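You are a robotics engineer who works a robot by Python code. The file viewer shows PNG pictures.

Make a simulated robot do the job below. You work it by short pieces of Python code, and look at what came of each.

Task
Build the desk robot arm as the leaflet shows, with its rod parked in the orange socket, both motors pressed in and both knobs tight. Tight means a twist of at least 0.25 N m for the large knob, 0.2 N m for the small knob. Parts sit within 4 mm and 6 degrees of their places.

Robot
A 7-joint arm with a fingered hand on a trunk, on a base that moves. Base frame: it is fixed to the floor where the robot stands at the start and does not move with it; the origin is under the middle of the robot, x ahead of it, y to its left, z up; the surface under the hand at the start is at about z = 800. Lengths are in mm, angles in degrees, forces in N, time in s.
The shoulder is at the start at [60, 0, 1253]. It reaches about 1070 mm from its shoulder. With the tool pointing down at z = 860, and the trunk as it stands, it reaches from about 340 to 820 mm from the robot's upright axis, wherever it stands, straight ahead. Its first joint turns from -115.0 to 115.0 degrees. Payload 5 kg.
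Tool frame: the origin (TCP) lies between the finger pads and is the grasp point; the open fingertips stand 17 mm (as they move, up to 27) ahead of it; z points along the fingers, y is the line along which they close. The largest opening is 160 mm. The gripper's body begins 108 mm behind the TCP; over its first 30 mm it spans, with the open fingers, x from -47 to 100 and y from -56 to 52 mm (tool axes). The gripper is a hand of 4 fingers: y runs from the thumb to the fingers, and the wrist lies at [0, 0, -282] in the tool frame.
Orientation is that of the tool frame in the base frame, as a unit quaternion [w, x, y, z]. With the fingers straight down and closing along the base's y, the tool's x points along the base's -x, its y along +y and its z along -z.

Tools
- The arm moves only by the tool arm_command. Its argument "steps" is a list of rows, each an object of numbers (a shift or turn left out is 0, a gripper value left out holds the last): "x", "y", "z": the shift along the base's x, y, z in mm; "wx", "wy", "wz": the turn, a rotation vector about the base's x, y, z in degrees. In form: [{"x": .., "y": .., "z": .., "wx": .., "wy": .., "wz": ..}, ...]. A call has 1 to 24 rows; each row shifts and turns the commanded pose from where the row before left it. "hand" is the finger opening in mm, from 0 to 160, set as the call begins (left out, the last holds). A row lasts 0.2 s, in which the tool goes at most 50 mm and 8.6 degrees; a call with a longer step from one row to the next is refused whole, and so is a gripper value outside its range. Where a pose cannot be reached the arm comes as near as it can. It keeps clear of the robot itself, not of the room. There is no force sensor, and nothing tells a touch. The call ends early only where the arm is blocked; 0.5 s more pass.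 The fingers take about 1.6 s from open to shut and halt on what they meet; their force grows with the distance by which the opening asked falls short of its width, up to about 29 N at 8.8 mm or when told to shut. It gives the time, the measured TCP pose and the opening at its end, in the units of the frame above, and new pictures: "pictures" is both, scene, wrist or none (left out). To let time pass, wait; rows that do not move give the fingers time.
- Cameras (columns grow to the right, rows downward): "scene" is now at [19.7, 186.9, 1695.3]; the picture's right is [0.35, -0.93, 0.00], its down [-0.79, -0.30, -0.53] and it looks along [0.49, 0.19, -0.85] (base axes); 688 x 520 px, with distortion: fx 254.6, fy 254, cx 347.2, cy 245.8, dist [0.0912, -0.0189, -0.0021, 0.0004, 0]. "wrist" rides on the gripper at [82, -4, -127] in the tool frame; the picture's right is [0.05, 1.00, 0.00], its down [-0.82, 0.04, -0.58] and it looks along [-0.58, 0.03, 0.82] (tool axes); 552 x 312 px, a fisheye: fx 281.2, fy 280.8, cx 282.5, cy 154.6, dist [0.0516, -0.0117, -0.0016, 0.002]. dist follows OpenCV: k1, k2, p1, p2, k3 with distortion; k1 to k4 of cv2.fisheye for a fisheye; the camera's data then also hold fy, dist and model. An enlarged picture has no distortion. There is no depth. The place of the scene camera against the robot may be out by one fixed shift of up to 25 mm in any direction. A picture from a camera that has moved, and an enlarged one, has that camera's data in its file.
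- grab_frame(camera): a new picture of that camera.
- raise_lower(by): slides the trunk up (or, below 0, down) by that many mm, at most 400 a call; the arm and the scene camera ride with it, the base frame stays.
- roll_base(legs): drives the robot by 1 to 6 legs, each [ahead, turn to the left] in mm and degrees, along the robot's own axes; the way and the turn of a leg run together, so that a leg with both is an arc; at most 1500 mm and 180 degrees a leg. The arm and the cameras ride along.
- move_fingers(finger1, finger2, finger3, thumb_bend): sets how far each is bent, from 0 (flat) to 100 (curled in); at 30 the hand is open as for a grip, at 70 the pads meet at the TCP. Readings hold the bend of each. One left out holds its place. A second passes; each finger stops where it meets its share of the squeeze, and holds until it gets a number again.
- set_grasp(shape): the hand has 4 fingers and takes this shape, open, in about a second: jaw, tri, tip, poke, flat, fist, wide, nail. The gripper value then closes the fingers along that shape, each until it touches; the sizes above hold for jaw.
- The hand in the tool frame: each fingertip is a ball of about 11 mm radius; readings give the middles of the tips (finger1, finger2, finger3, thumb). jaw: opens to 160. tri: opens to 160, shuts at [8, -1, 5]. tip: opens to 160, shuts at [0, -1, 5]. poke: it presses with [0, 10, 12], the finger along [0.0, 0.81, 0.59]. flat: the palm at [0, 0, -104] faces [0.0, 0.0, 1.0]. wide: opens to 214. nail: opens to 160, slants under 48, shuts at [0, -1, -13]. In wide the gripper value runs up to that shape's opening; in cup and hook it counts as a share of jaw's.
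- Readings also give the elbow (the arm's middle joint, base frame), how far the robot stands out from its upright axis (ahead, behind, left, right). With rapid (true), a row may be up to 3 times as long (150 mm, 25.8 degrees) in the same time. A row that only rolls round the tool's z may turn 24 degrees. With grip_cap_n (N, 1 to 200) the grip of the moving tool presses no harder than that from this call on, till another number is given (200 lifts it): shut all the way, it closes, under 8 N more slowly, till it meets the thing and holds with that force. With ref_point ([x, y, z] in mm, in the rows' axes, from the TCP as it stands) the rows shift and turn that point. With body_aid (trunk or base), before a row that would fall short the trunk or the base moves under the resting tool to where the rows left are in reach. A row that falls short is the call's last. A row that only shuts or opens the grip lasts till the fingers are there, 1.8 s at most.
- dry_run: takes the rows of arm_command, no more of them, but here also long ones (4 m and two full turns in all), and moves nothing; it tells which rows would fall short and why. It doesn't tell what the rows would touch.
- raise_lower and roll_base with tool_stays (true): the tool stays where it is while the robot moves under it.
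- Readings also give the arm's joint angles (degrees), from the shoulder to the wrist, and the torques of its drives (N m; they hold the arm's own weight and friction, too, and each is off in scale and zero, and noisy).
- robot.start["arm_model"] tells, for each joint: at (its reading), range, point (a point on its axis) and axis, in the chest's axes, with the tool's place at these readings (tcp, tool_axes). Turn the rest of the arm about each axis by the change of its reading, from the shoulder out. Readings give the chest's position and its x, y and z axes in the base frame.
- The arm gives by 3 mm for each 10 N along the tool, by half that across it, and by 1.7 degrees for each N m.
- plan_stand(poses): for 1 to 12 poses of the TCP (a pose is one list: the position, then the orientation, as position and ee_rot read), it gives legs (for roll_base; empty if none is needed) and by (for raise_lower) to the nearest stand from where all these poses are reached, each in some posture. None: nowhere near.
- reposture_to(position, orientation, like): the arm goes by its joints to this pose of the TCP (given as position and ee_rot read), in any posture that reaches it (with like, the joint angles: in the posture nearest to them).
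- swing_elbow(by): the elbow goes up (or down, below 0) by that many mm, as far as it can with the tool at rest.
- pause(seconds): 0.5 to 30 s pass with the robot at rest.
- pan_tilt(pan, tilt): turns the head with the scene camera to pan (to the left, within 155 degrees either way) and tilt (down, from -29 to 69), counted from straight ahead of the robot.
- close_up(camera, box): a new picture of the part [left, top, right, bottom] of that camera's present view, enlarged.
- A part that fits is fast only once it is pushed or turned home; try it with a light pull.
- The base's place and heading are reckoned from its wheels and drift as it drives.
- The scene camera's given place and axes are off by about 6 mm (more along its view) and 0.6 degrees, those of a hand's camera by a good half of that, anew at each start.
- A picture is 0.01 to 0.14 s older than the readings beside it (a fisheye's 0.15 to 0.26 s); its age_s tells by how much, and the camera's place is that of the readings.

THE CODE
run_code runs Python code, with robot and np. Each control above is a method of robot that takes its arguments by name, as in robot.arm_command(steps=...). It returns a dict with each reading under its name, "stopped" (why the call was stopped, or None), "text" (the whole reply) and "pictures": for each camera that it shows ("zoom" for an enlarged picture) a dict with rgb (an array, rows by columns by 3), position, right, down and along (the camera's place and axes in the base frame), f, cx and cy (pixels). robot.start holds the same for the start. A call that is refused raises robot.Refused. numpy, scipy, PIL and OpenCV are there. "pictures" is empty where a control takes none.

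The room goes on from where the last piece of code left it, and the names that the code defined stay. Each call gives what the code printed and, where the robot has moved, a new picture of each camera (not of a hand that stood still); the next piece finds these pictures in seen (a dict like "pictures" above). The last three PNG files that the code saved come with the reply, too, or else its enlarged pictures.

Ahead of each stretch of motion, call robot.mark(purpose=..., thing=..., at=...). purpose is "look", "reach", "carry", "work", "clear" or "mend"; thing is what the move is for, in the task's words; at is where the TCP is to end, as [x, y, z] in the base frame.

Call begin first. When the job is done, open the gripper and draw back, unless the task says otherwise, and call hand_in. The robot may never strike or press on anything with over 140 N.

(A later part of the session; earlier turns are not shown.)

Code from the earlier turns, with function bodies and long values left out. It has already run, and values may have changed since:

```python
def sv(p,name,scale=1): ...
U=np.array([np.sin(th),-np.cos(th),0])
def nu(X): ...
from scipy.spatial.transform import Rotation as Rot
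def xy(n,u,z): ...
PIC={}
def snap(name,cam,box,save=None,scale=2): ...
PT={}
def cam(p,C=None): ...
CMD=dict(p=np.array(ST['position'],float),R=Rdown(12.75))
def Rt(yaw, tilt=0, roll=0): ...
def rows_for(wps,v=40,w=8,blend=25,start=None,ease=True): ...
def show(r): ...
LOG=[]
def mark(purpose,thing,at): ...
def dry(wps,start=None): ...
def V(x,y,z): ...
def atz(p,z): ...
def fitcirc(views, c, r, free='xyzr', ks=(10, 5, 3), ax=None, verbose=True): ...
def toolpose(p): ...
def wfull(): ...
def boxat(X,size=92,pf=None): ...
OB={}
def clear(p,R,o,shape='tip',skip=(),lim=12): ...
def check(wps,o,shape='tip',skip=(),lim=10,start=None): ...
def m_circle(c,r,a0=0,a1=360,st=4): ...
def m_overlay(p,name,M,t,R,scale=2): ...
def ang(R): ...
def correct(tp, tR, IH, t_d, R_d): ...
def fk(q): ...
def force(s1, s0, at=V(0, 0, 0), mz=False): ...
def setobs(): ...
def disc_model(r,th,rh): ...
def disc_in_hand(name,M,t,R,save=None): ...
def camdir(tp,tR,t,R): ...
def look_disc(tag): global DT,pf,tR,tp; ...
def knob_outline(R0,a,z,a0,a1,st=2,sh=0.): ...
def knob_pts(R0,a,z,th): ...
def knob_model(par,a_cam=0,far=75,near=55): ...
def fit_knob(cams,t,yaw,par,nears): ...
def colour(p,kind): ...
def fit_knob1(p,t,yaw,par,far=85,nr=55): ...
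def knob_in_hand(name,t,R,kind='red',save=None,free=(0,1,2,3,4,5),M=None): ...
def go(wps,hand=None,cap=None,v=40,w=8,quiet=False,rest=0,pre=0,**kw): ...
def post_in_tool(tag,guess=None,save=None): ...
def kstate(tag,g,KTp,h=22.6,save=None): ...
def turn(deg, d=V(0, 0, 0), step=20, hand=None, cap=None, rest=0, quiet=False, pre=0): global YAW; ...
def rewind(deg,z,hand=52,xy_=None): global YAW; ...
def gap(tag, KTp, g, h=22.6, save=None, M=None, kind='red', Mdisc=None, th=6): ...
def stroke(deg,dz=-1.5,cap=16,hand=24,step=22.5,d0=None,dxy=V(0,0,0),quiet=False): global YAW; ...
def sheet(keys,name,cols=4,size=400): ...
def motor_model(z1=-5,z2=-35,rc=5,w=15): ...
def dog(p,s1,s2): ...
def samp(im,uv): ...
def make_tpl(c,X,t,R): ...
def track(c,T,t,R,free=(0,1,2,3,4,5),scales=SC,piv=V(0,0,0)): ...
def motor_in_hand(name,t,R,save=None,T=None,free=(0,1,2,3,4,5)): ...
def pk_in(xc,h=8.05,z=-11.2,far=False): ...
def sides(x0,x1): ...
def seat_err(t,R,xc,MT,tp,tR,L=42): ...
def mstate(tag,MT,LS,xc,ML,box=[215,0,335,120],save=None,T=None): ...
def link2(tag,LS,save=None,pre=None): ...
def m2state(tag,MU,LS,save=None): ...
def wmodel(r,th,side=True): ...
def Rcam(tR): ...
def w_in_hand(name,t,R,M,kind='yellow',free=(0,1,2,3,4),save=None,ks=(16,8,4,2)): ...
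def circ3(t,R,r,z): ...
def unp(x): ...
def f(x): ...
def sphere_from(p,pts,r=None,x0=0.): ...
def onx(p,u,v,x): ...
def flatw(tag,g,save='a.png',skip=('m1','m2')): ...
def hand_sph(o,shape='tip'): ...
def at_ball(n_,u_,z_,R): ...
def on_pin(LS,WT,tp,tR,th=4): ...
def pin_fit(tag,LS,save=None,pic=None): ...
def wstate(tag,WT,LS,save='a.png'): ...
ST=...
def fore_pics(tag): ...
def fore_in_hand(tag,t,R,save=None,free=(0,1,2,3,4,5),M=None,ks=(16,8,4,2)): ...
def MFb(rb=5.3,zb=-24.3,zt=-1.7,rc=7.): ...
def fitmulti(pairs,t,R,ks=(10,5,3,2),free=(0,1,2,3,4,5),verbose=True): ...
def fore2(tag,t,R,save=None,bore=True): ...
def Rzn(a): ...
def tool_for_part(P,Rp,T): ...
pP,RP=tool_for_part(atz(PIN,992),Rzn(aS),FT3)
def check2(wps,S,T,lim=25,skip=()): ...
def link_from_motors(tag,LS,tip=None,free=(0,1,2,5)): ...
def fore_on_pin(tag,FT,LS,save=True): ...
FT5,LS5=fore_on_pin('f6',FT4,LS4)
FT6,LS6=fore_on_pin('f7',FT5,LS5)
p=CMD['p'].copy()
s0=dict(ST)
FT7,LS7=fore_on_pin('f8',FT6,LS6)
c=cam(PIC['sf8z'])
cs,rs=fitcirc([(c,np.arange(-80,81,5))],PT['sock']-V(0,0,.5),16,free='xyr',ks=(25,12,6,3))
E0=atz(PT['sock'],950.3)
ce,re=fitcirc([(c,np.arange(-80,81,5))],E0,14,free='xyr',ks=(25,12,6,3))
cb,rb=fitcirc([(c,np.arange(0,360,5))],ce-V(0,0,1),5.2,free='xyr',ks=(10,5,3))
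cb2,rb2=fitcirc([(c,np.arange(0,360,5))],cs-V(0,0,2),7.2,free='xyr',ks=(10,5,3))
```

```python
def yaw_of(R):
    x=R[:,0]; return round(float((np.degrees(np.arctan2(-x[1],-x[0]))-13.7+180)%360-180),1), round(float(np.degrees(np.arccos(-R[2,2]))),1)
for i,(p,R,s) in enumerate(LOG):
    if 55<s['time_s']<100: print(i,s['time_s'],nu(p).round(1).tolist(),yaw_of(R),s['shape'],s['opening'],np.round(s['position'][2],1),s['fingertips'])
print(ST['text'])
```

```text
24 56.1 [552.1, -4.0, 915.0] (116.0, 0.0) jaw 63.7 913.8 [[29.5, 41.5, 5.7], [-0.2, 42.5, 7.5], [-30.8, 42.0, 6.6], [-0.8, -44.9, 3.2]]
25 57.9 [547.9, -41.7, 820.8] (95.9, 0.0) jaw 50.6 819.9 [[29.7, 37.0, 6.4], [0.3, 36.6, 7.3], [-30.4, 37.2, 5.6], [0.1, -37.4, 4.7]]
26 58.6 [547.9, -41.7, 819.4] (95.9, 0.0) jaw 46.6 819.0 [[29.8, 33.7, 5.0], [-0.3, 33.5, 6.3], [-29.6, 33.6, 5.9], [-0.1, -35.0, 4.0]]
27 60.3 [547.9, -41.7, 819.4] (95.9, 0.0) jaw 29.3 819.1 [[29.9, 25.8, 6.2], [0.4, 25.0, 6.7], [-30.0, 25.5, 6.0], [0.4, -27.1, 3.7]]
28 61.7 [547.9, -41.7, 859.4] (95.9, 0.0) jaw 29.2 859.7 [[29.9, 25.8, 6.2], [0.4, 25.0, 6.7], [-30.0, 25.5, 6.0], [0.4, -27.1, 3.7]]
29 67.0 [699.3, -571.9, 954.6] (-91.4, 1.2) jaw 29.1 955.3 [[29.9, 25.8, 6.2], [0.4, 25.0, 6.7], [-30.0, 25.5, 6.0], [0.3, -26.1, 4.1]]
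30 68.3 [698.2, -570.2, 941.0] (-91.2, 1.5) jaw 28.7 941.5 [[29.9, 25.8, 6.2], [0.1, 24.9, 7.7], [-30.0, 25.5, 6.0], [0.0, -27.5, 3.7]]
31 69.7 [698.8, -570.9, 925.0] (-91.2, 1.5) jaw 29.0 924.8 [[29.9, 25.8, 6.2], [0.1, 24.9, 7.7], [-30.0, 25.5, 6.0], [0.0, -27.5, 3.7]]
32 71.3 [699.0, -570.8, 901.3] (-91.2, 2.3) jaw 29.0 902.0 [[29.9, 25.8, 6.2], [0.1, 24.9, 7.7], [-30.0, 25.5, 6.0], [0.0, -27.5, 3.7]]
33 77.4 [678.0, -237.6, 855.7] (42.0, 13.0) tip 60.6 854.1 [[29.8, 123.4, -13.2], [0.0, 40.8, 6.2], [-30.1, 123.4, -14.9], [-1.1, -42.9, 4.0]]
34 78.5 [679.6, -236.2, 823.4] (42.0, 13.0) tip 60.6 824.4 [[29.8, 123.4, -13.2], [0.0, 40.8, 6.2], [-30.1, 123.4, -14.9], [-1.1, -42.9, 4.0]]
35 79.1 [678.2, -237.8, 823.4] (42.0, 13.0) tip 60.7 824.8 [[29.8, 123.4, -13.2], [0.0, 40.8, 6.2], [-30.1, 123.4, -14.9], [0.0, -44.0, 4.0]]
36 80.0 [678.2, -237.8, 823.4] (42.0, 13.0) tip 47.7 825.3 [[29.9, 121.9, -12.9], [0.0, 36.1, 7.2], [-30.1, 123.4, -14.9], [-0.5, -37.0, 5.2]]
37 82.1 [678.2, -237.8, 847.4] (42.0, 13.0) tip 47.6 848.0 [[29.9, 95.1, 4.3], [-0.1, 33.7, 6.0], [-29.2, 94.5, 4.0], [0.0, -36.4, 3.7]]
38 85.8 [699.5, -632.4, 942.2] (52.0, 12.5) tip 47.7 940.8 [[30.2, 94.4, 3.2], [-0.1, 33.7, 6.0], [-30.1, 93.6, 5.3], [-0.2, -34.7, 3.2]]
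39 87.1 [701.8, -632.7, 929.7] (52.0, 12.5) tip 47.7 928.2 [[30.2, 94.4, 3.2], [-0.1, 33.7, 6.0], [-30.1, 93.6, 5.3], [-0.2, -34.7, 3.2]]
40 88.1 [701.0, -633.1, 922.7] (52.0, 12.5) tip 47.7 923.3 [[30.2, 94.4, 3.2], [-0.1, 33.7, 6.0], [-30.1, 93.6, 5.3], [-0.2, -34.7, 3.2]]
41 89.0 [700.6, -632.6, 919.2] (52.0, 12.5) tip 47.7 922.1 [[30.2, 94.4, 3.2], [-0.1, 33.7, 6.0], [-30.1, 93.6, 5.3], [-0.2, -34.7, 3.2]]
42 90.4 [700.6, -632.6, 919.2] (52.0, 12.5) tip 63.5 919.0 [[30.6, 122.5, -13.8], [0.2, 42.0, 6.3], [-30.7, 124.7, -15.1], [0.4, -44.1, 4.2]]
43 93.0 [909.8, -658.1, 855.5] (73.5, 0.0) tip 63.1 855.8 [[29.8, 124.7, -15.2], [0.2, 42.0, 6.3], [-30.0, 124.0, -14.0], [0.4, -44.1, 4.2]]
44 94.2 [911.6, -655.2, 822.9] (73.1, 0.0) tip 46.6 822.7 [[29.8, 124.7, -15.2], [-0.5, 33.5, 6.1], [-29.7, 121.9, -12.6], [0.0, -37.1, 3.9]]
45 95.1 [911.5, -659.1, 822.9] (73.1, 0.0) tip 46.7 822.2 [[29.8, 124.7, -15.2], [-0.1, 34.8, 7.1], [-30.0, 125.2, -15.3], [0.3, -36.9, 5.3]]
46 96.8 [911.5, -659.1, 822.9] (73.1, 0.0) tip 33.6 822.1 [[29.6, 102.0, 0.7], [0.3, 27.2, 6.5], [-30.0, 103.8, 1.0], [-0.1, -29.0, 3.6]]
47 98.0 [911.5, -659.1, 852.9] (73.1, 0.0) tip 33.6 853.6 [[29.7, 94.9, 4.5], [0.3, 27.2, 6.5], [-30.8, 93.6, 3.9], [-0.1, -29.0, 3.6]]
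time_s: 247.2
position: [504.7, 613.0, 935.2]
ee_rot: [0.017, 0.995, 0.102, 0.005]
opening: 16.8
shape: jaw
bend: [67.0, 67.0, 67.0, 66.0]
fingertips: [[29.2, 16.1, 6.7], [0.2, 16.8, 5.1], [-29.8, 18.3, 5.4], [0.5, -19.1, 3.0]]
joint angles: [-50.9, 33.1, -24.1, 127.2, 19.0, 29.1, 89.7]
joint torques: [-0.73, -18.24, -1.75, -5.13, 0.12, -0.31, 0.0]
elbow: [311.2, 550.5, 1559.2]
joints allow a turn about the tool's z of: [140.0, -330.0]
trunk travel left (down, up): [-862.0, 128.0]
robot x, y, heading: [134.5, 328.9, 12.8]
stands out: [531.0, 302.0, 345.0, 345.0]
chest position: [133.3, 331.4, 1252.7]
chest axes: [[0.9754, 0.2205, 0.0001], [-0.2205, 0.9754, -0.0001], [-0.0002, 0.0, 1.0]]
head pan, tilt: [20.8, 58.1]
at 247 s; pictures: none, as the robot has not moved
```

```python
OB['fore']=('b',583,699,-487.5,-464,916,933.5); OB['fhub']=('c',698.8,-475,18,916,943); OB['fend']=('c',583,-476,14,916,951.5)
OB['rodhead']=('c',741.8,-226.7,10.5,931,951.5)
PD=xy(679.4,-177.8,824.5)
def worst(p,R,os_,shape,skip):
    w=(99,None)
    for o in os_:
        for k,d in clear(p,R,o,shape,skip,30).items():
            if d<w[0]: w=(d,k)
    return w
for tilt in (0,8):
    print('tilt',tilt)
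    for yaw in range(-180,180,10):
        a=worst(PD,Rt(yaw,tilt),(58,44),'tip',('whiteS','peg4','peg4s','tray','table'))
        a2=min([worst(PD+V(0,0,h),Rt(yaw,tilt),(58,44),'tip',('whiteS','peg4','peg4s','tray','table')) for h in (15,30,50)])
        b=worst(xy(698.8,-475,951.5),Rt(yaw,tilt),(58,44),'tip',('pin','fhub','boss'))
        print(yaw,a,a2,'| pin',b)
```

```text
tilt 0
-180 (-3.2, ('thumb', 'peg3s')) (4.6, ('body', 'rodhead')) | pin (-3.5, ('thumb', 'm2'))
-170 (-1.2, ('thumb', 'peg3s')) (7.3, ('thumb', 'peg3')) | pin (-3.5, ('thumb', 'm2'))
-160 (-7.1, ('cam', 'rodhead')) (0.6, ('cam', 'rodhead')) | pin (-3.2, ('thumb', 'm2'))
-150 (-17.0, ('cam', 'rodhead')) (-2.0, ('cam', 'rodhead')) | pin (0.2, ('thumb', 'm2'))
-140 (-17.0, ('cam', 'rodhead')) (-2.0, ('cam', 'rodhead')) | pin (6.0, ('thumb', 'm2'))
-130 (-8.5, ('cam', 'rodhead')) (-0.1, ('cam', 'rodhead')) | pin (4.2, ('thumb', 'fore'))
-120 (3.3, ('cam', 'rodhead')) (7.8, ('cam', 'rodhead')) | pin (1.9, ('thumb', 'fore'))
-110 (6.8, ('body', 'rodhead')) (8.2, ('body', 'rodhead')) | pin (1.0, ('thumb', 'fore'))
-100 (1.2, ('body', 'rodhead')) (3.0, ('body', 'rodhead')) | pin (1.0, ('thumb', 'fore'))
-90 (-0.4, ('body', 'rodhead')) (-3.9, ('f1', 'rodhead')) | pin (1.0, ('thumb', 'fore'))
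-80 (-9.9, ('f1', 'rod')) (-15.4, ('f1', 'rodhead')) | pin (1.0, ('thumb', 'fore'))
-70 (-11.4, ('f1', 'rod')) (-14.6, ('f1', 'rodhead')) | pin (1.0, ('thumb', 'fore'))
-60 (-3.4, ('f2', 'holder')) (-5.8, ('f2', 'rodhead')) | pin (2.4, ('thumb', 'fore'))
-50 (-5.7, ('f2', 'holder')) (-8.2, ('f2', 'rodhead')) | pin (5.1, ('thumb', 'fore'))
-40 (-6.6, ('f3', 'holder')) (-8.8, ('f3', 'rodhead')) | pin (6.2, ('f2', 'm2'))
-30 (-16.4, ('f3', 'rod')) (-18.4, ('f3', 'rodhead')) | pin (-0.3, ('f1', 'm1'))
-20 (-5.2, ('f3', 'rod')) (-10.7, ('f3', 'rodhead')) | pin (-2.3, ('f2', 'm2'))
-10 (-4.5, ('f3', 'block')) (-0.0, ('f3', 'rodhead')) | pin (-3.1, ('f2', 'm2'))
0 (-3.4, ('f2', 'peg3')) (4.6, ('body', 'rodhead')) | pin (-3.2, ('f2', 'm2'))
10 (-2.3, ('f3', 'peg2s')) (8.7, ('f3', 'peg2')) | pin (-3.1, ('f2', 'm2'))
20 (-2.3, ('f3', 'peg2s')) (8.7, ('f3', 'peg2')) | pin (-2.3, ('f2', 'm2'))
30 (10.4, ('f3', 'peg2s')) (17.6, ('f3', 'peg2s')) | pin (1.2, ('f2', 'm2'))
40 (18.9, ('f2', 'peg3s')) (20.0, ('body', 'rodhead')) | pin (6.5, ('f2', 'fore'))
50 (17.8, ('body', 'rodhead')) (18.8, ('body', 'rodhead')) | pin (3.8, ('f2', 'fore'))
60 (13.4, ('body', 'rodhead')) (14.4, ('body', 'rodhead')) | pin (1.6, ('f2', 'fore'))
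70 (6.8, ('body', 'rodhead')) (8.2, ('body', 'rodhead')) | pin (-12.4, ('f1', 'fend'))
80 (1.2, ('body', 'rodhead')) (3.0, ('body', 'rodhead')) | pin (-11.0, ('f1', 'fend'))
90 (-0.4, ('body', 'rodhead')) (1.5, ('body', 'rodhead')) | pin (1.0, ('f2', 'fore'))
100 (2.6, ('body', 'rodhead')) (4.3, ('body', 'rodhead')) | pin (-11.0, ('f3', 'fend'))
110 (3.9, ('thumb', 'holder')) (-0.3, ('thumb', 'rodhead')) | pin (-11.5, ('f3', 'fend'))
120 (-6.3, ('thumb', 'rod')) (-11.5, ('thumb', 'rodhead')) | pin (2.2, ('f2', 'fore'))
130 (-10.8, ('thumb', 'rod')) (-13.5, ('thumb', 'rodhead')) | pin (4.8, ('f2', 'fore'))
140 (-2.1, ('thumb', 'rod')) (-7.5, ('thumb', 'rodhead')) | pin (5.1, ('thumb', 'm2'))
150 (6.3, ('body', 'rodhead')) (4.3, ('thumb', 'rodhead')) | pin (-0.5, ('thumb', 'm2'))
160 (1.0, ('body', 'rodhead')) (2.7, ('body', 'rodhead')) | pin (-3.2, ('thumb', 'm2'))
170 (-1.6, ('thumb', 'peg3s')) (1.6, ('body', 'rodhead')) | pin (-3.5, ('thumb', 'm2'))
tilt 8
-180 (-12.1, ('body', 'rodhead')) (-11.6, ('body', 'rodhead')) | pin (-3.5, ('thumb', 'm2'))
-170 (-6.6, ('body', 'rodhead')) (-6.4, ('body', 'rodhead')) | pin (-3.4, ('thumb', 'm2'))
-160 (-7.6, ('cam', 'rodhead')) (-6.2, ('cam', 'rodhead')) | pin (-3.0, ('thumb', 'm2'))
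-150 (-18.2, ('cam', 'rodhead')) (-13.0, ('cam', 'rodhead')) | pin (0.6, ('thumb', 'm2'))
-140 (-18.8, ('cam', 'rodhead')) (-13.0, ('cam', 'rodhead')) | pin (6.5, ('thumb', 'm2'))
-130 (-9.2, ('cam', 'rodhead')) (-7.5, ('cam', 'rodhead')) | pin (4.0, ('thumb', 'fore'))
-120 (-2.8, ('body', 'rodhead')) (-2.6, ('body', 'rodhead')) | pin (1.7, ('thumb', 'fore'))
-110 (-9.6, ('body', 'rodhead')) (-9.2, ('body', 'rodhead')) | pin (1.0, ('thumb', 'fore'))
-100 (-11.8, ('body', 'rodhead')) (-11.3, ('body', 'rodhead')) | pin (1.0, ('thumb', 'fore'))
-90 (-8.9, ('f1', 'rod')) (-14.4, ('f1', 'rodhead')) | pin (1.0, ('thumb', 'fore'))
-80 (-15.3, ('f1', 'rod')) (-18.9, ('f1', 'rodhead')) | pin (1.0, ('thumb', 'fore'))
-70 (-9.8, ('f1', 'holder')) (-7.0, ('f1', 'rodhead')) | pin (1.1, ('thumb', 'fore'))
-60 (-5.4, ('f2', 'rod')) (-7.8, ('f2', 'rodhead')) | pin (2.7, ('thumb', 'fore'))
-50 (-5.0, ('f2', 'holder')) (-5.6, ('f2', 'rodhead')) | pin (5.4, ('thumb', 'fore'))
-40 (-11.3, ('f3', 'rod')) (-15.1, ('f3', 'rodhead')) | pin (7.0, ('f2', 'm2'))
-30 (-9.4, ('f3', 'rod')) (-14.1, ('f3', 'rodhead')) | pin (-2.8, ('f1', 'm1'))
-20 (-6.8, ('f1', 'peg2s')) (-1.5, ('f3', 'rodhead')) | pin (-6.1, ('f1', 'm1'))
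-10 (-4.4, ('f1', 'peg2s')) (6.5, ('f1', 'peg2')) | pin (-6.1, ('f1', 'm1'))
0 (-3.4, ('f2', 'peg3')) (7.6, ('f2', 'peg3')) | pin (-3.2, ('f2', 'm2'))
10 (-0.2, ('f2', 'peg3s')) (9.1, ('f2', 'peg3')) | pin (-3.1, ('f2', 'm2'))
20 (0.4, ('f3', 'peg2')) (12.1, ('f3', 'peg2')) | pin (-2.4, ('f2', 'm2'))
30 (11.3, ('f2', 'peg3s')) (17.3, ('f2', 'peg3s')) | pin (0.6, ('f2', 'm2'))
40 (18.1, ('f2', 'peg3s')) (22.8, ('f2', 'peg3s')) | pin (6.4, ('f2', 'm2'))
50 (25.0, ('f2', 'peg3s')) (28.9, ('f2', 'peg3s')) | pin (4.3, ('f2', 'fore'))
60 (99, None) (99, None) | pin (2.0, ('f2', 'fore'))
70 (23.8, ('body', 'rodhead')) (25.5, ('body', 'rodhead')) | pin (-15.2, ('f1', 'fend'))
80 (17.2, ('body', 'rodhead')) (19.2, ('body', 'rodhead')) | pin (-11.6, ('f1', 'fend'))
90 (11.9, ('body', 'rodhead')) (14.2, ('body', 'rodhead')) | pin (1.1, ('f2', 'fore'))
100 (8.9, ('body', 'rodhead')) (11.4, ('body', 'rodhead')) | pin (-7.8, ('f3', 'fend'))
110 (7.1, ('thumb', 'holder')) (7.2, ('thumb', 'rodhead')) | pin (-9.1, ('f3', 'fend'))
120 (-0.6, ('thumb', 'holder')) (-4.9, ('thumb', 'rodhead')) | pin (2.0, ('f2', 'fore'))
130 (-9.9, ('thumb', 'rod')) (-13.0, ('thumb', 'rodhead')) | pin (4.4, ('f2', 'fore'))
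140 (-8.7, ('thumb', 'rod')) (-12.8, ('thumb', 'rodhead')) | pin (4.6, ('thumb', 'm2'))
150 (2.2, ('thumb', 'rod')) (-3.2, ('thumb', 'rodhead')) | pin (-0.8, ('thumb', 'm2'))
160 (1.1, ('body', 'rodhead')) (1.2, ('body', 'rodhead')) | pin (-3.2, ('thumb', 'm2'))
170 (-8.3, ('body', 'rodhead')) (-8.0, ('body', 'rodhead')) | pin (-3.4, ('thumb', 'm2'))
at 247 s; pictures: none, as the robot has not moved
```

```python
RD=Rt(42)
p=CMD['p'].copy()
wps=[(p+V(0,0,40),Rt(-178),20),(xy(632,-450,1000),Rt(-150)),(xy(640,-330,1005),Rt(-60)),(xy(668,-200,995),Rt(22)),(xy(676,-176,950),Rt(42)),(xy(679.4,-177.8,857),RD,25)]
check(wps,58,'tip',lim=20); dry(wps); print(len(rows_for(wps,42,8.4)[0]))
```

```text
clearance {('thumb', 'fore'): (18.0, [636.0, -476.0, 944.0]), ('f2', 'fore'): (17.7, [636.0, -476.0, 944.0])}
every row is in reach
fingertips at the last pose, as now bent (base frame): [[588.0, 318.0, 847.0], [604.0, 343.0, 848.0], [620.0, 369.0, 848.0], [633.0, 323.0, 850.0]]
32
at 247 s; pictures: scene, wrist
```

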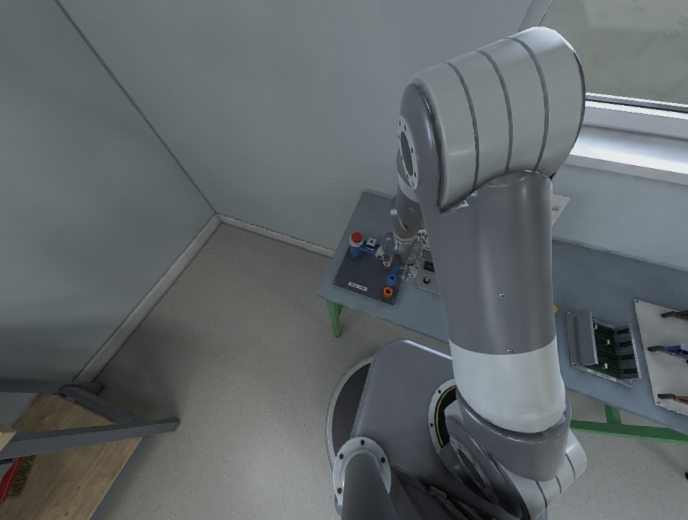

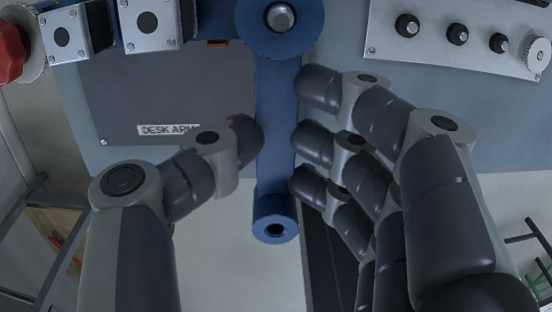

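```python
mark('clear','forearm',CMD['p']+V(0,0,40))
ST=robot.set_grasp(shape='tip'); show(ST)
FT8,LS8=fore_on_pin('f9',FT7,LS7)
def end_vs_socket(tag,save=None):
    snap(tag,'scene',[378,266,408,302]); c=cam(PIC[tag])
    cb,rb=fitcirc([(c,np.arange(0,360,5))],xy(582.5,-475,949.3),5.2,free='xy',ks=(30,15,8,3),verbose=False)
    cb2,rb2=fitcirc([(c,np.arange(0,360,5))],xy(581.8,-474,836.8),7.45,free='xy',ks=(20,10,5,3),verbose=False)
    print('end bore - socket',(nu(cb)-nu(cb2)).round(2).tolist())
    if save: m_overlay(c,save,np.vstack([m_circle(cb,rb,st=10),m_circle(cb2,rb2,st=10)]),V(0,0,0),np.eye(3))
end_vs_socket('sf9','b.png')
```

```text
t 248.1 stop None pos [504.6, 613.1, 934.9] nu [ 635.45 -476.15] err [-0.59 -0.12 -3.43] rot err [-0.14  0.14 -0.14] open 160.3
  tips [[30.4, 120.3, -11.7], [-0.6, 89.3, 6.6], [-30.4, 118.0, -9.1], [0.5, -86.0, 7.1]] 
  q [-50.8, 33.2, -24.0, 127.1, 19.0, 29.2, 89.6] tq [0.74, -17.67, -1.49, -5.11, 0.02, -0.16, -0.06] chest z 1252.6
fit med 0.41 n 68 t [62.49, -0.89, -9.61] rot [-3.35, -178.55, -13.47]
forearm in tool [62.49, -0.89, -9.61] world leans (along, across) [-1.38, -6.51] in tool [-1.07, -8.57] dir 179.88 hub [699.1, -475.57, 945.47]
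fit med 0.39 n 113 t [529.75, 783.69, 913.74] rot [0.0, 0.0, 103.19]
pin [698.87, -476.03, 956.24] hub top - pin tip [0.22, 0.46, -10.77] angle to link 90.62
end bore - socket [-0.14, 3.01, 112.5]
at 248 s; pictures: scene, wrist, a.png, b.png
```

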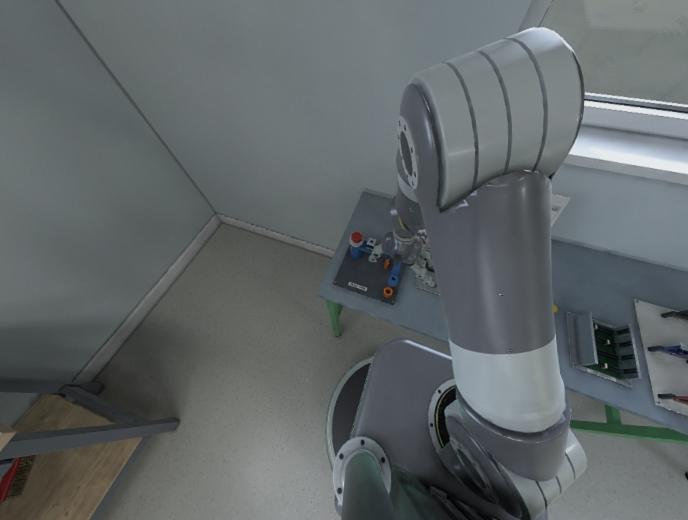

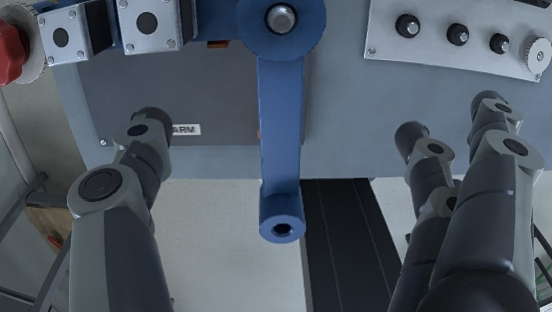

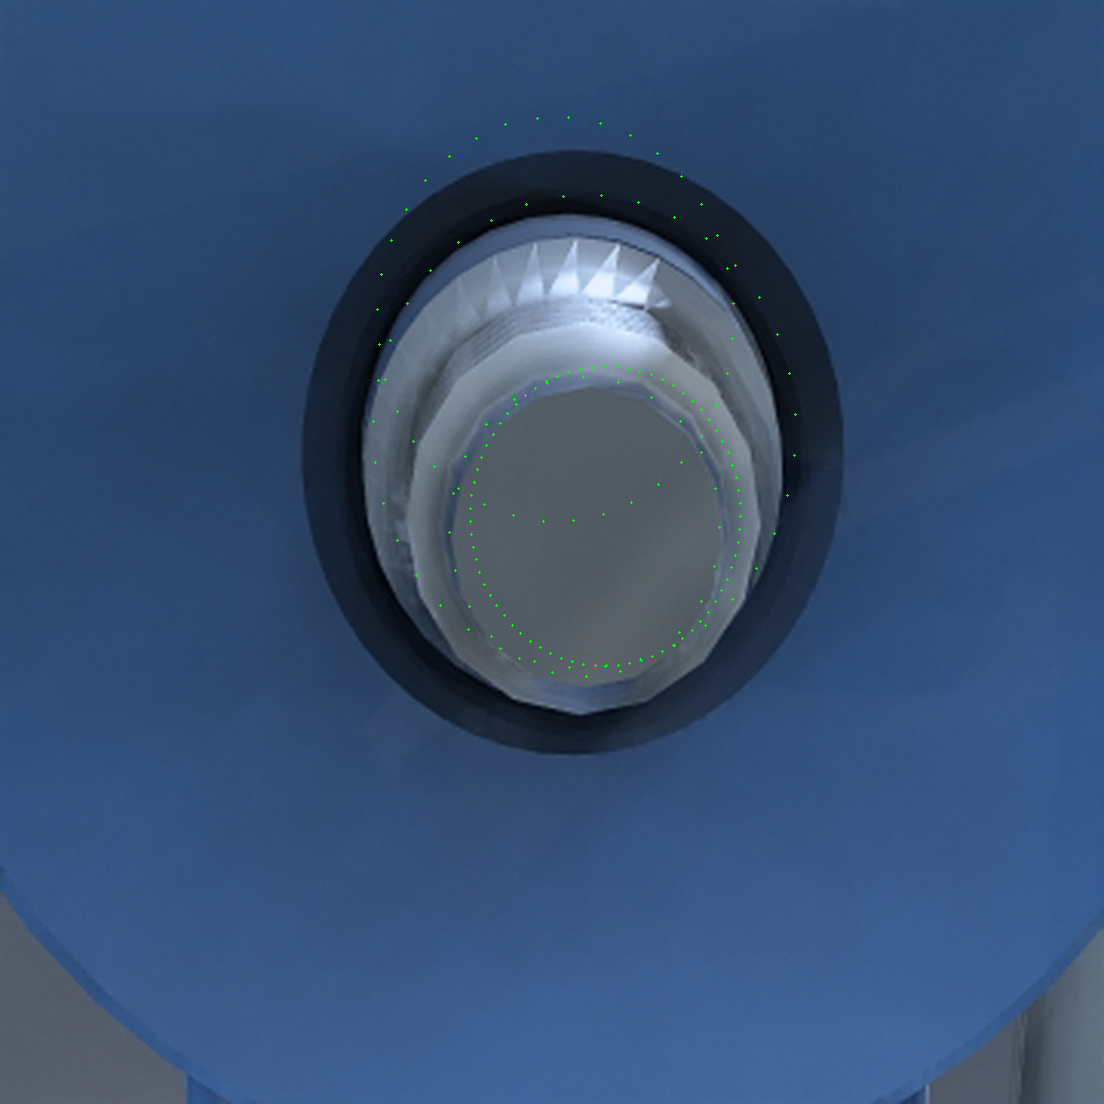

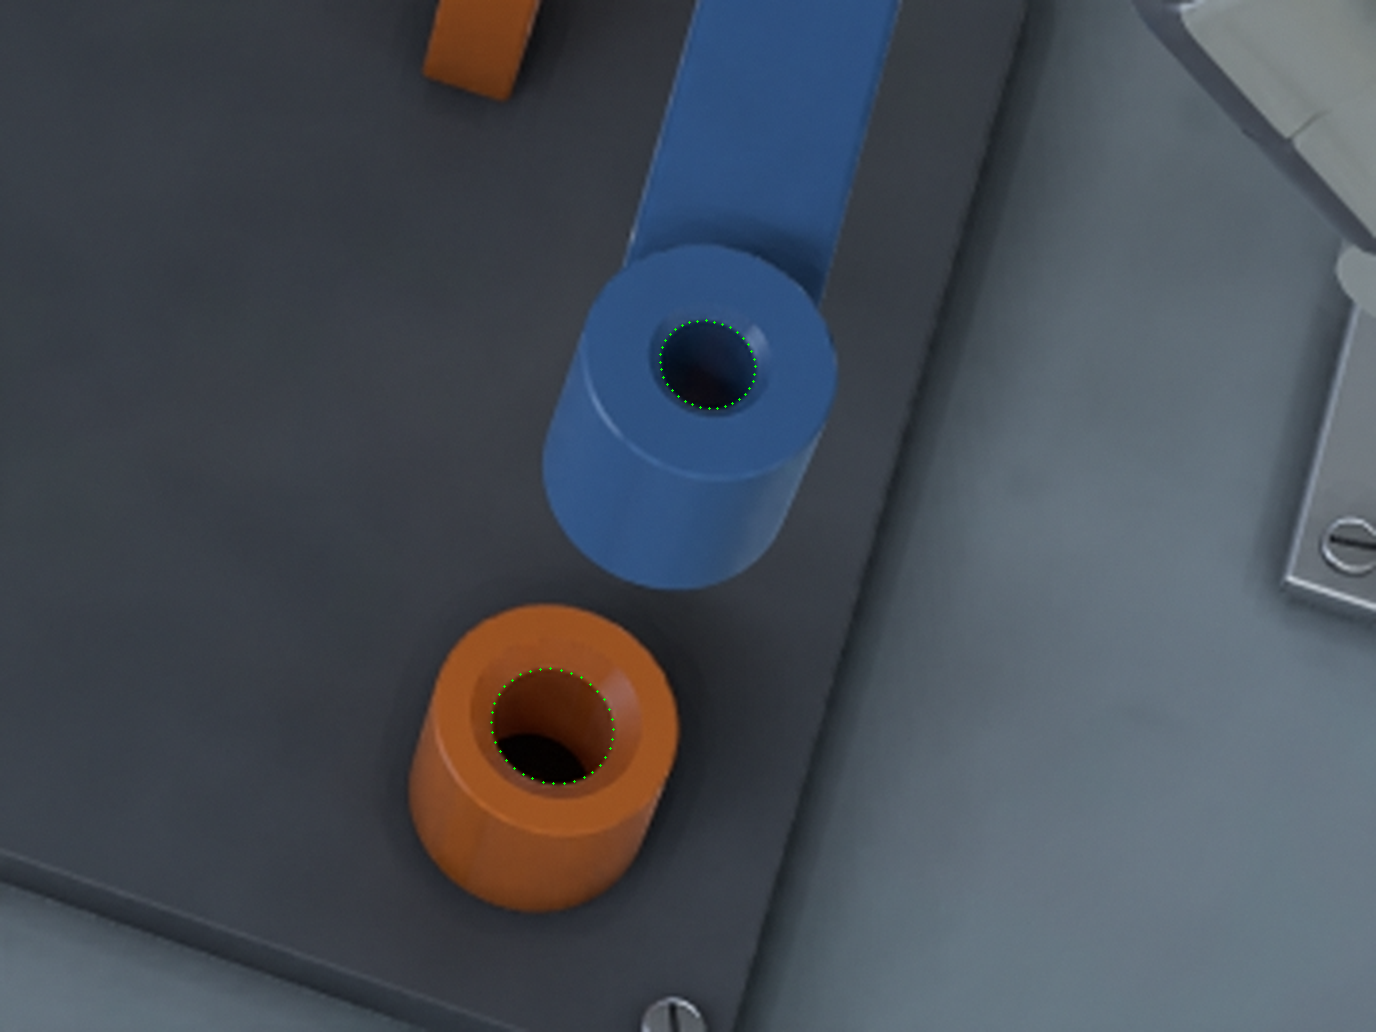

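```python
t0,R0=FT7; R0=Rot.from_euler('z',-2,degrees=True).as_matrix()@R0
t1,R1=fore_in_hand('f9',t0+V(0,.5,0),R0,ks=(40,20,10,5,3,2),free=(0,1,5))
FT8=fore_in_hand('f9',t1,R1,ks=(10,5,3,2),save=1)
mark('reach','small white disc',xy(679.4,-177.8,824.5))
go(wps,hand=58,v=42,w=8.4,rest=2)
pf=wfull(); sv(pf,'w.png',2)
snap('d1','wrist',boxat(xy(679.4,-177.8,822),110,pf),'c.png',2)
```

```text
fit med 0.50 n 84 t [63.35, -1.62, -7.47] rot [4.52, 179.74, 1.99]
forearm in tool [63.35, -1.62, -7.47] leans (along, across) [-0.13, 0.81] dir 179.12 hub [699.99, -476.2, 943.31]
fit med 0.19 n 151 t [61.92, -1.24, -8.29] rot [-4.4, -179.24, -3.96]
forearm in tool [61.92, -1.24, -8.29] leans (along, across) [-1.01, -0.43] dir 179.17 hub [698.55, -475.89, 944.14]
t 255.6 stop None pos [618.5, 332.4, 854.5] nu [ 679.63 -176.46] err [ 0.54 -1.25 -2.5 ] rot err [-0.1  -0.05 -0.26] open 58.5
  tips [[29.6, 123.8, -13.7], [0.7, 40.0, 6.1], [-29.8, 124.6, -14.8], [-0.3, -42.0, 3.7]] 
  q [23.1, 43.8, 9.7, 122.8, -30.9, 17.7, -127.6] tq [-0.82, -20.98, 1.74, -3.8, 0.11, -0.08, 0.06] chest z 1252.5
at 256 s; pictures: scene, wrist, b.png, w.png, c.png
```

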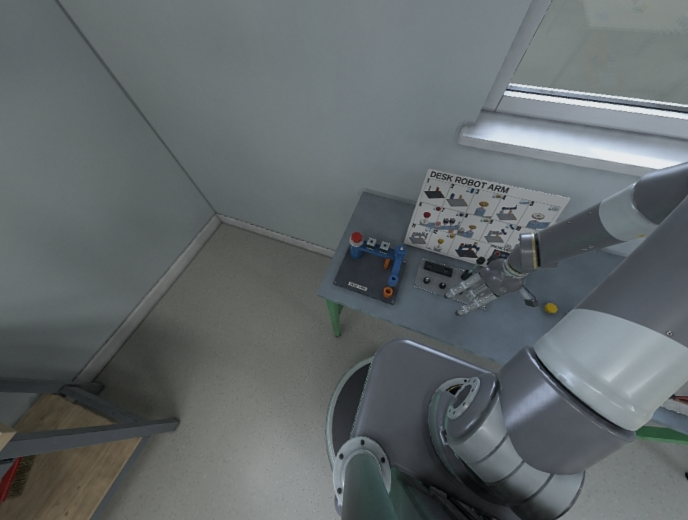

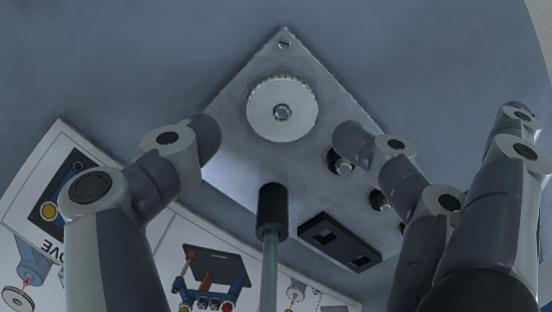

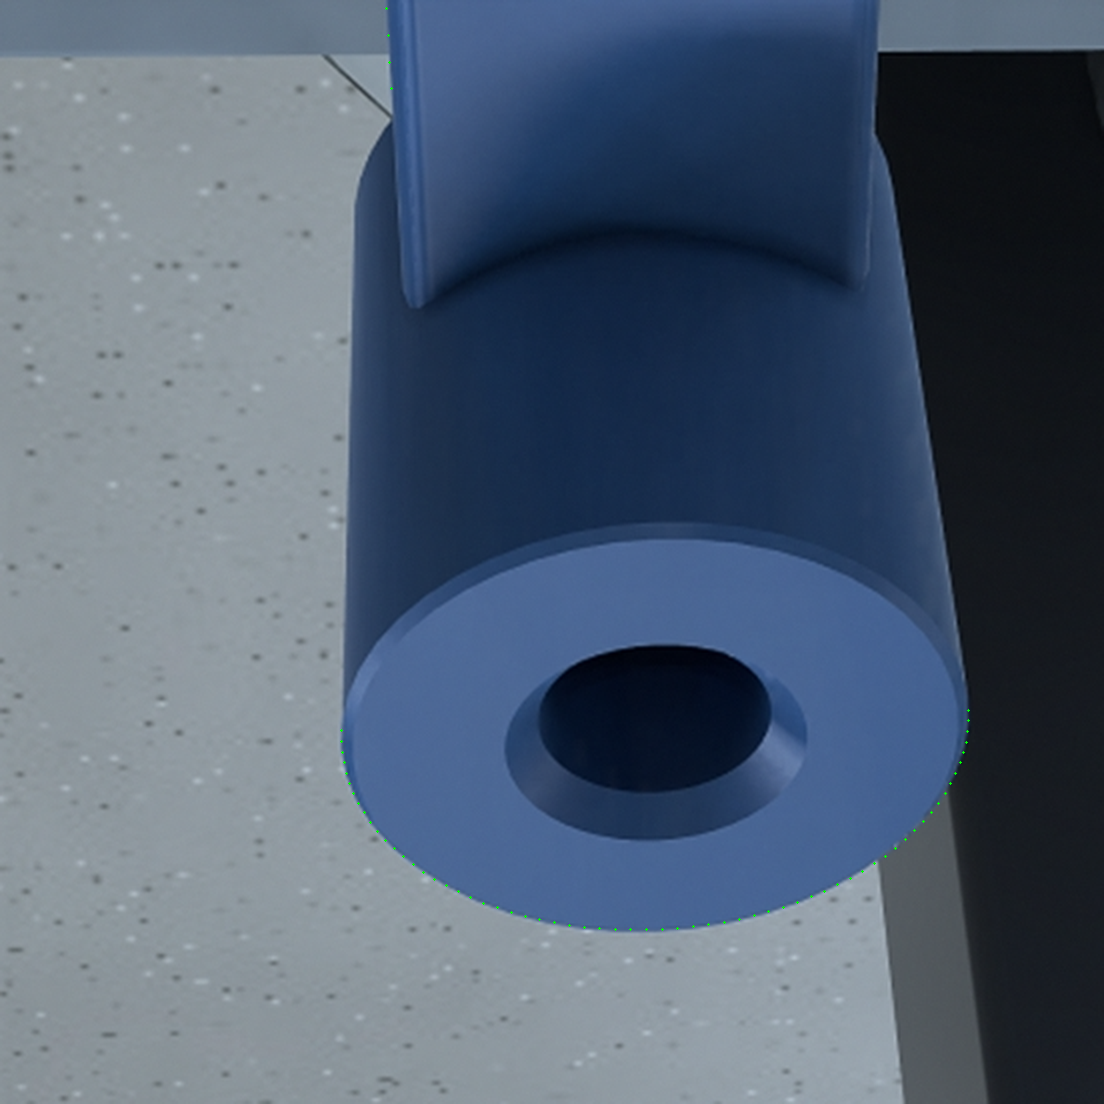

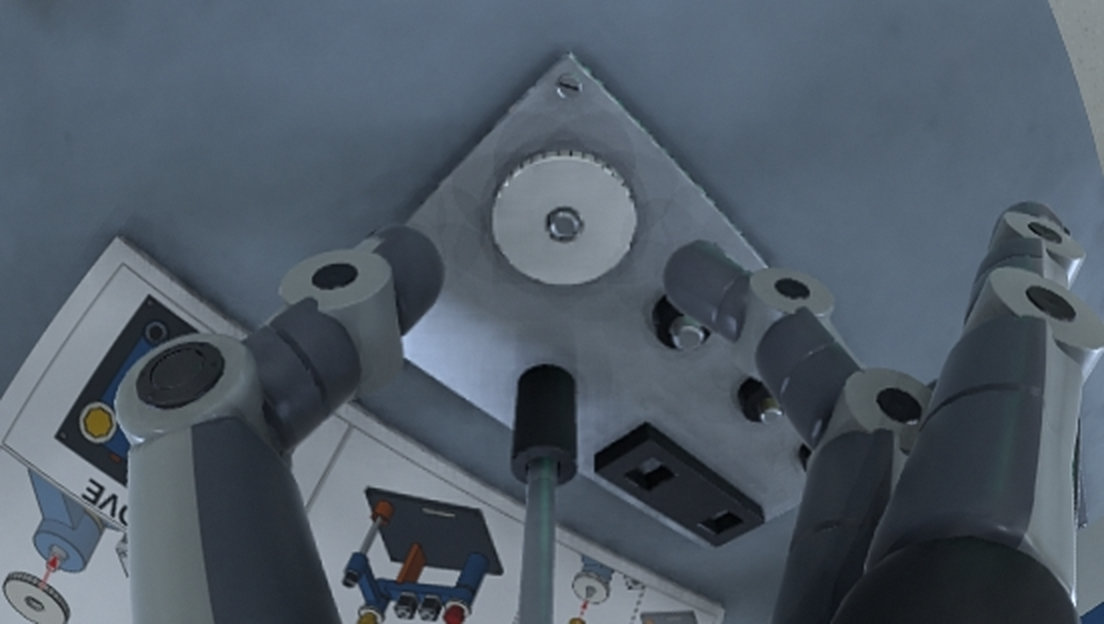

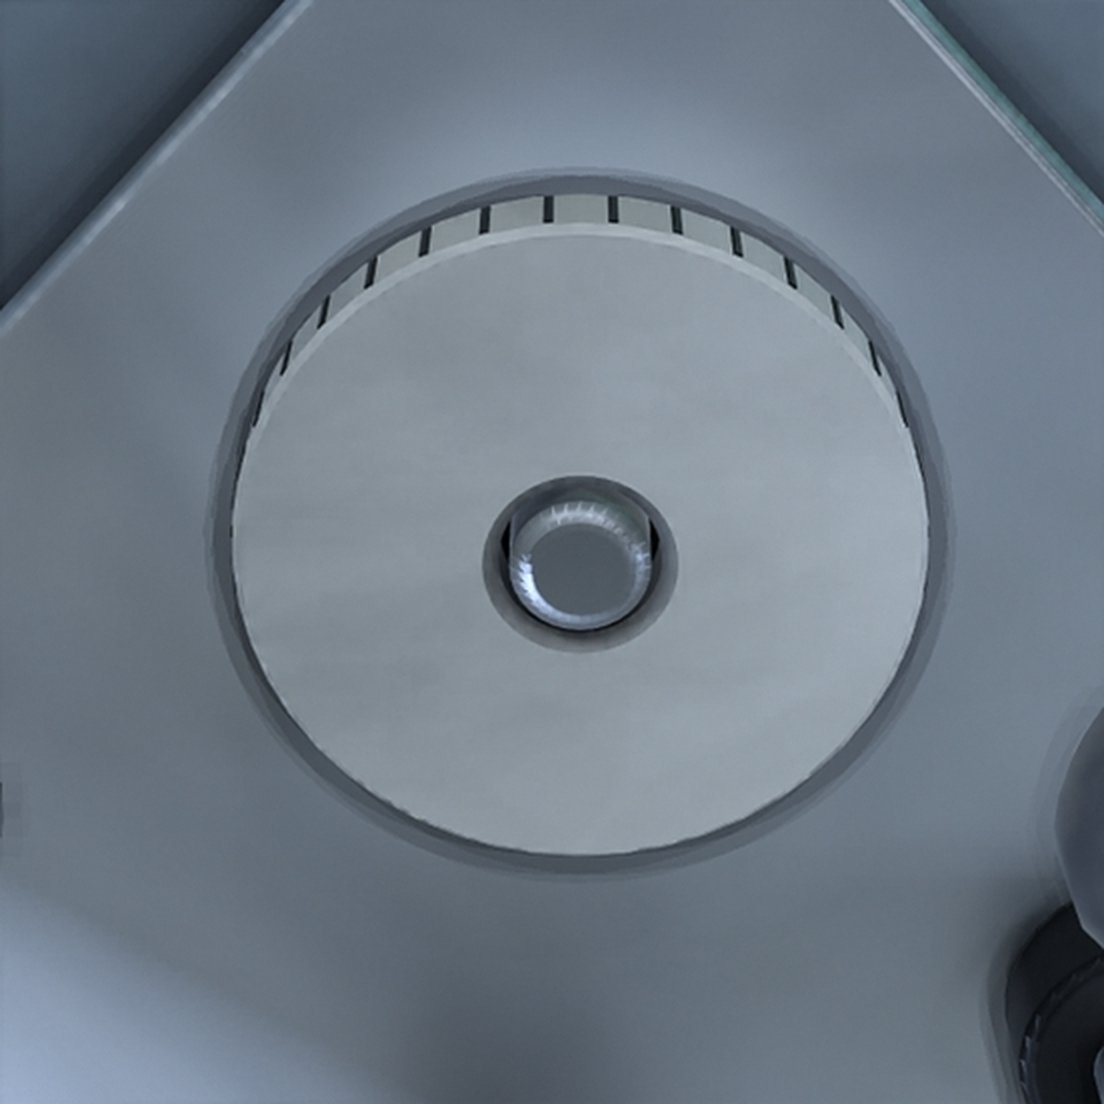

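```python
tp,tR=toolpose(PIC['d1']); print(nu(tp))
MD=disc_model(22,6,6.2)
Rlev=tR.T@np.stack([atz(tR[:,0],0)/np.linalg.norm(tR[:2,0]),np.cross(V(0,0,1),atz(tR[:,0],0)/np.linalg.norm(tR[:2,0])),V(0,0,1)],1)
t0=tR.T@(xy(679.4,-177.8,822)-tp); print(t0)
DT=w_in_hand('d1',t0,Rlev,MD,kind=None,free=(0,1),ks=(30,16,8,4))
DT=w_in_hand('d1',*DT,MD,kind=None,free=(0,1,2),ks=(6,3,2),save='a.png')
snap('rodA','wrist',[215,170,335,312],'b.png',2)
# what the large disc's grip looked like
print([ (k,PIC[k]['st']['time_s']) for k in PIC if 76<PIC[k]['st']['time_s']<86])
```

```text
[ 679.  -176.8  855.7]
[-1.   0.5 33.7]
disc in tool [-0.92, 2.07, 33.73] axis leans (tool x,y dirs) [0.0, 0.0] top [678.31, -178.98, 822.0]
disc in tool [0.45, 2.04, 31.6] axis leans (tool x,y dirs) [0.0, 0.0] top [677.3, -178.05, 824.13]
[('w29_m1', 77.4), ('w29_m2', 77.4), ('w29_peg4', 77.4), ('w29a', 77.4), ('w30a', 78.5), ('w30b', 78.5), ('w30c', 78.5), ('s30a', 78.5), ('w30d', 78.5), ('w31a', 80.0), ('w32a', 82.1), ('w33a', 85.8), ('s33a', 85.8), ('w33b', 85.8)]
at 256 s; pictures: a.png, b.png
```

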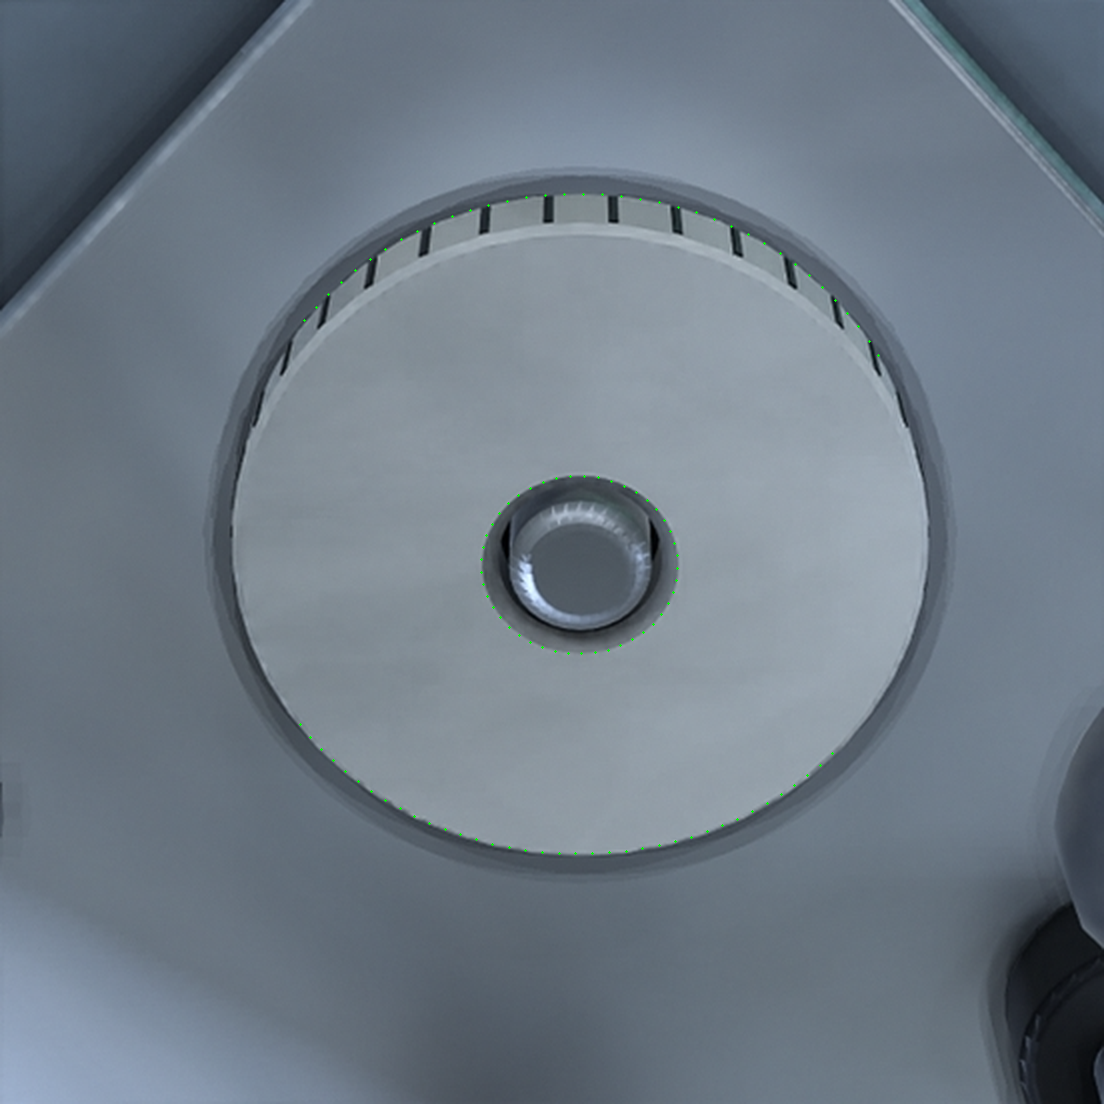

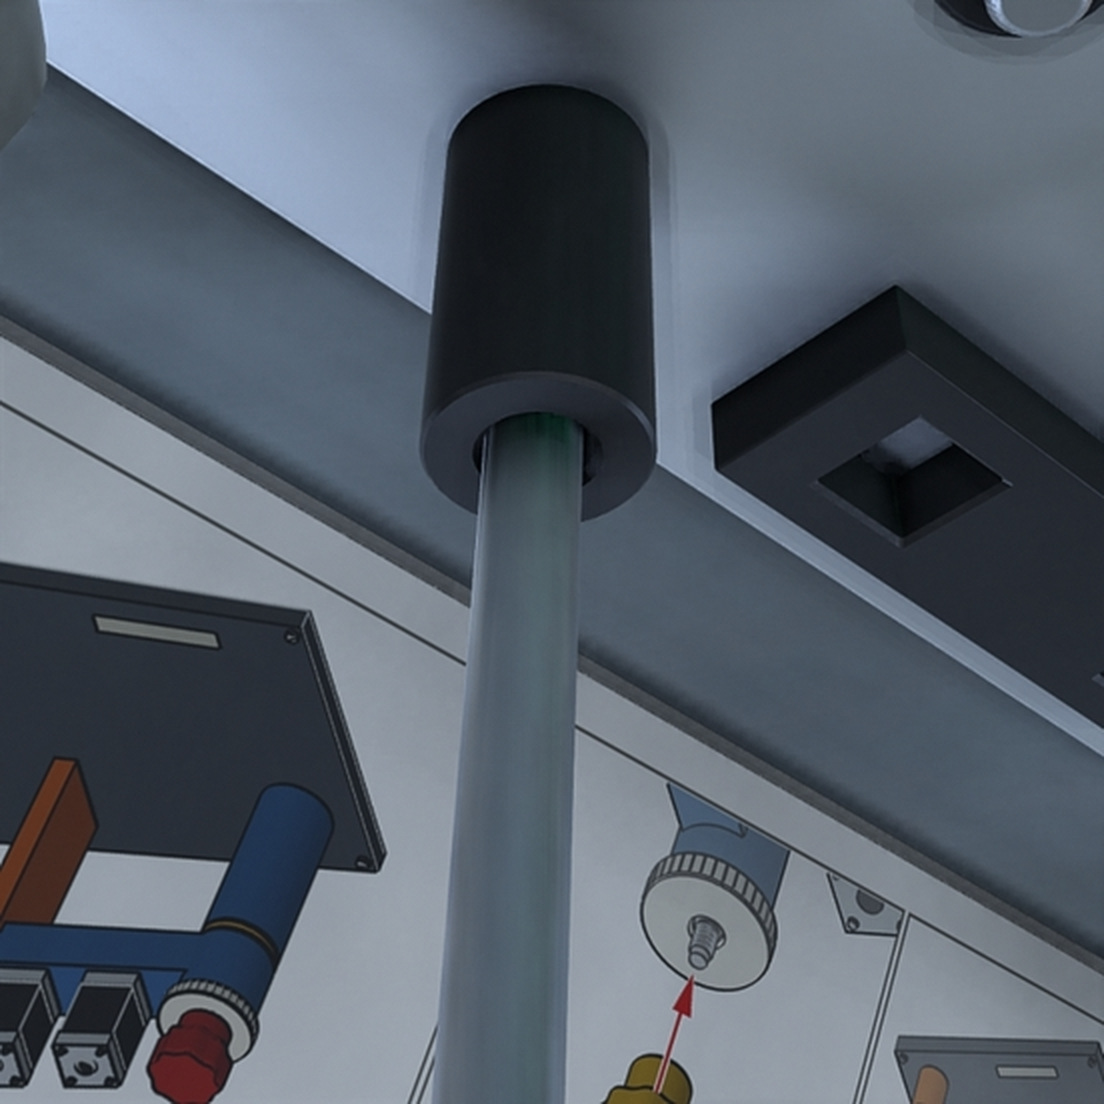

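```python
p=CMD['p']+tR@V(-0.2,2.7,0); p[2]=CMD['p'][2]
s0=dict(ST)
go([(p+V(0,0,-20),RD,10),(p+V(0,0,-29.5),RD,4)],rest=2)
print(force(ST,s0)[0])
pf=wfull(); snap('d2','wrist',[207,75,357,225])
DT2=w_in_hand('d2',V(0,-.6,3),DT[1],MD,kind=None,free=(0,1),ks=(30,16,8,4))
DT2=w_in_hand('d2',*DT2,MD,kind=None,free=(0,1,2),ks=(6,3,2),save='a.png'); print(nu(toolpose(PIC['d2'])[0]))
snap('d2t','wrist',[232,0,332,100],'b.png',1)
```

```text
t 257.0 stop None pos [616.0, 334.2, 825.3] nu [ 677.63 -178.8 ] err [ 0.15 -1.15 -2.2 ] rot err [-0.15  0.05 -0.26] open 58.5
  tips [[29.6, 123.8, -13.7], [0.7, 40.0, 6.1], [-29.8, 124.6, -14.8], [-0.3, -42.0, 3.7]] 
  q [20.8, 47.9, 7.4, 121.6, -31.1, 14.0, -124.9] tq [-0.08, -21.78, 1.59, -3.23, 0.04, -0.08, 0.05] chest z 1252.4
[ 0.5  0.2 -1.5]
disc in tool [1.09, -1.33, 3.0] axis leans (tool x,y dirs) [0.03, -0.03] top [680.11, -177.68, 821.98]
disc in tool [0.98, -1.34, 3.19] axis leans (tool x,y dirs) [0.03, -0.03] top [680.2, -177.75, 821.79]
[ 680.  -179.4  825. ]
at 257 s; pictures: scene, wrist, a.png, b.png
```

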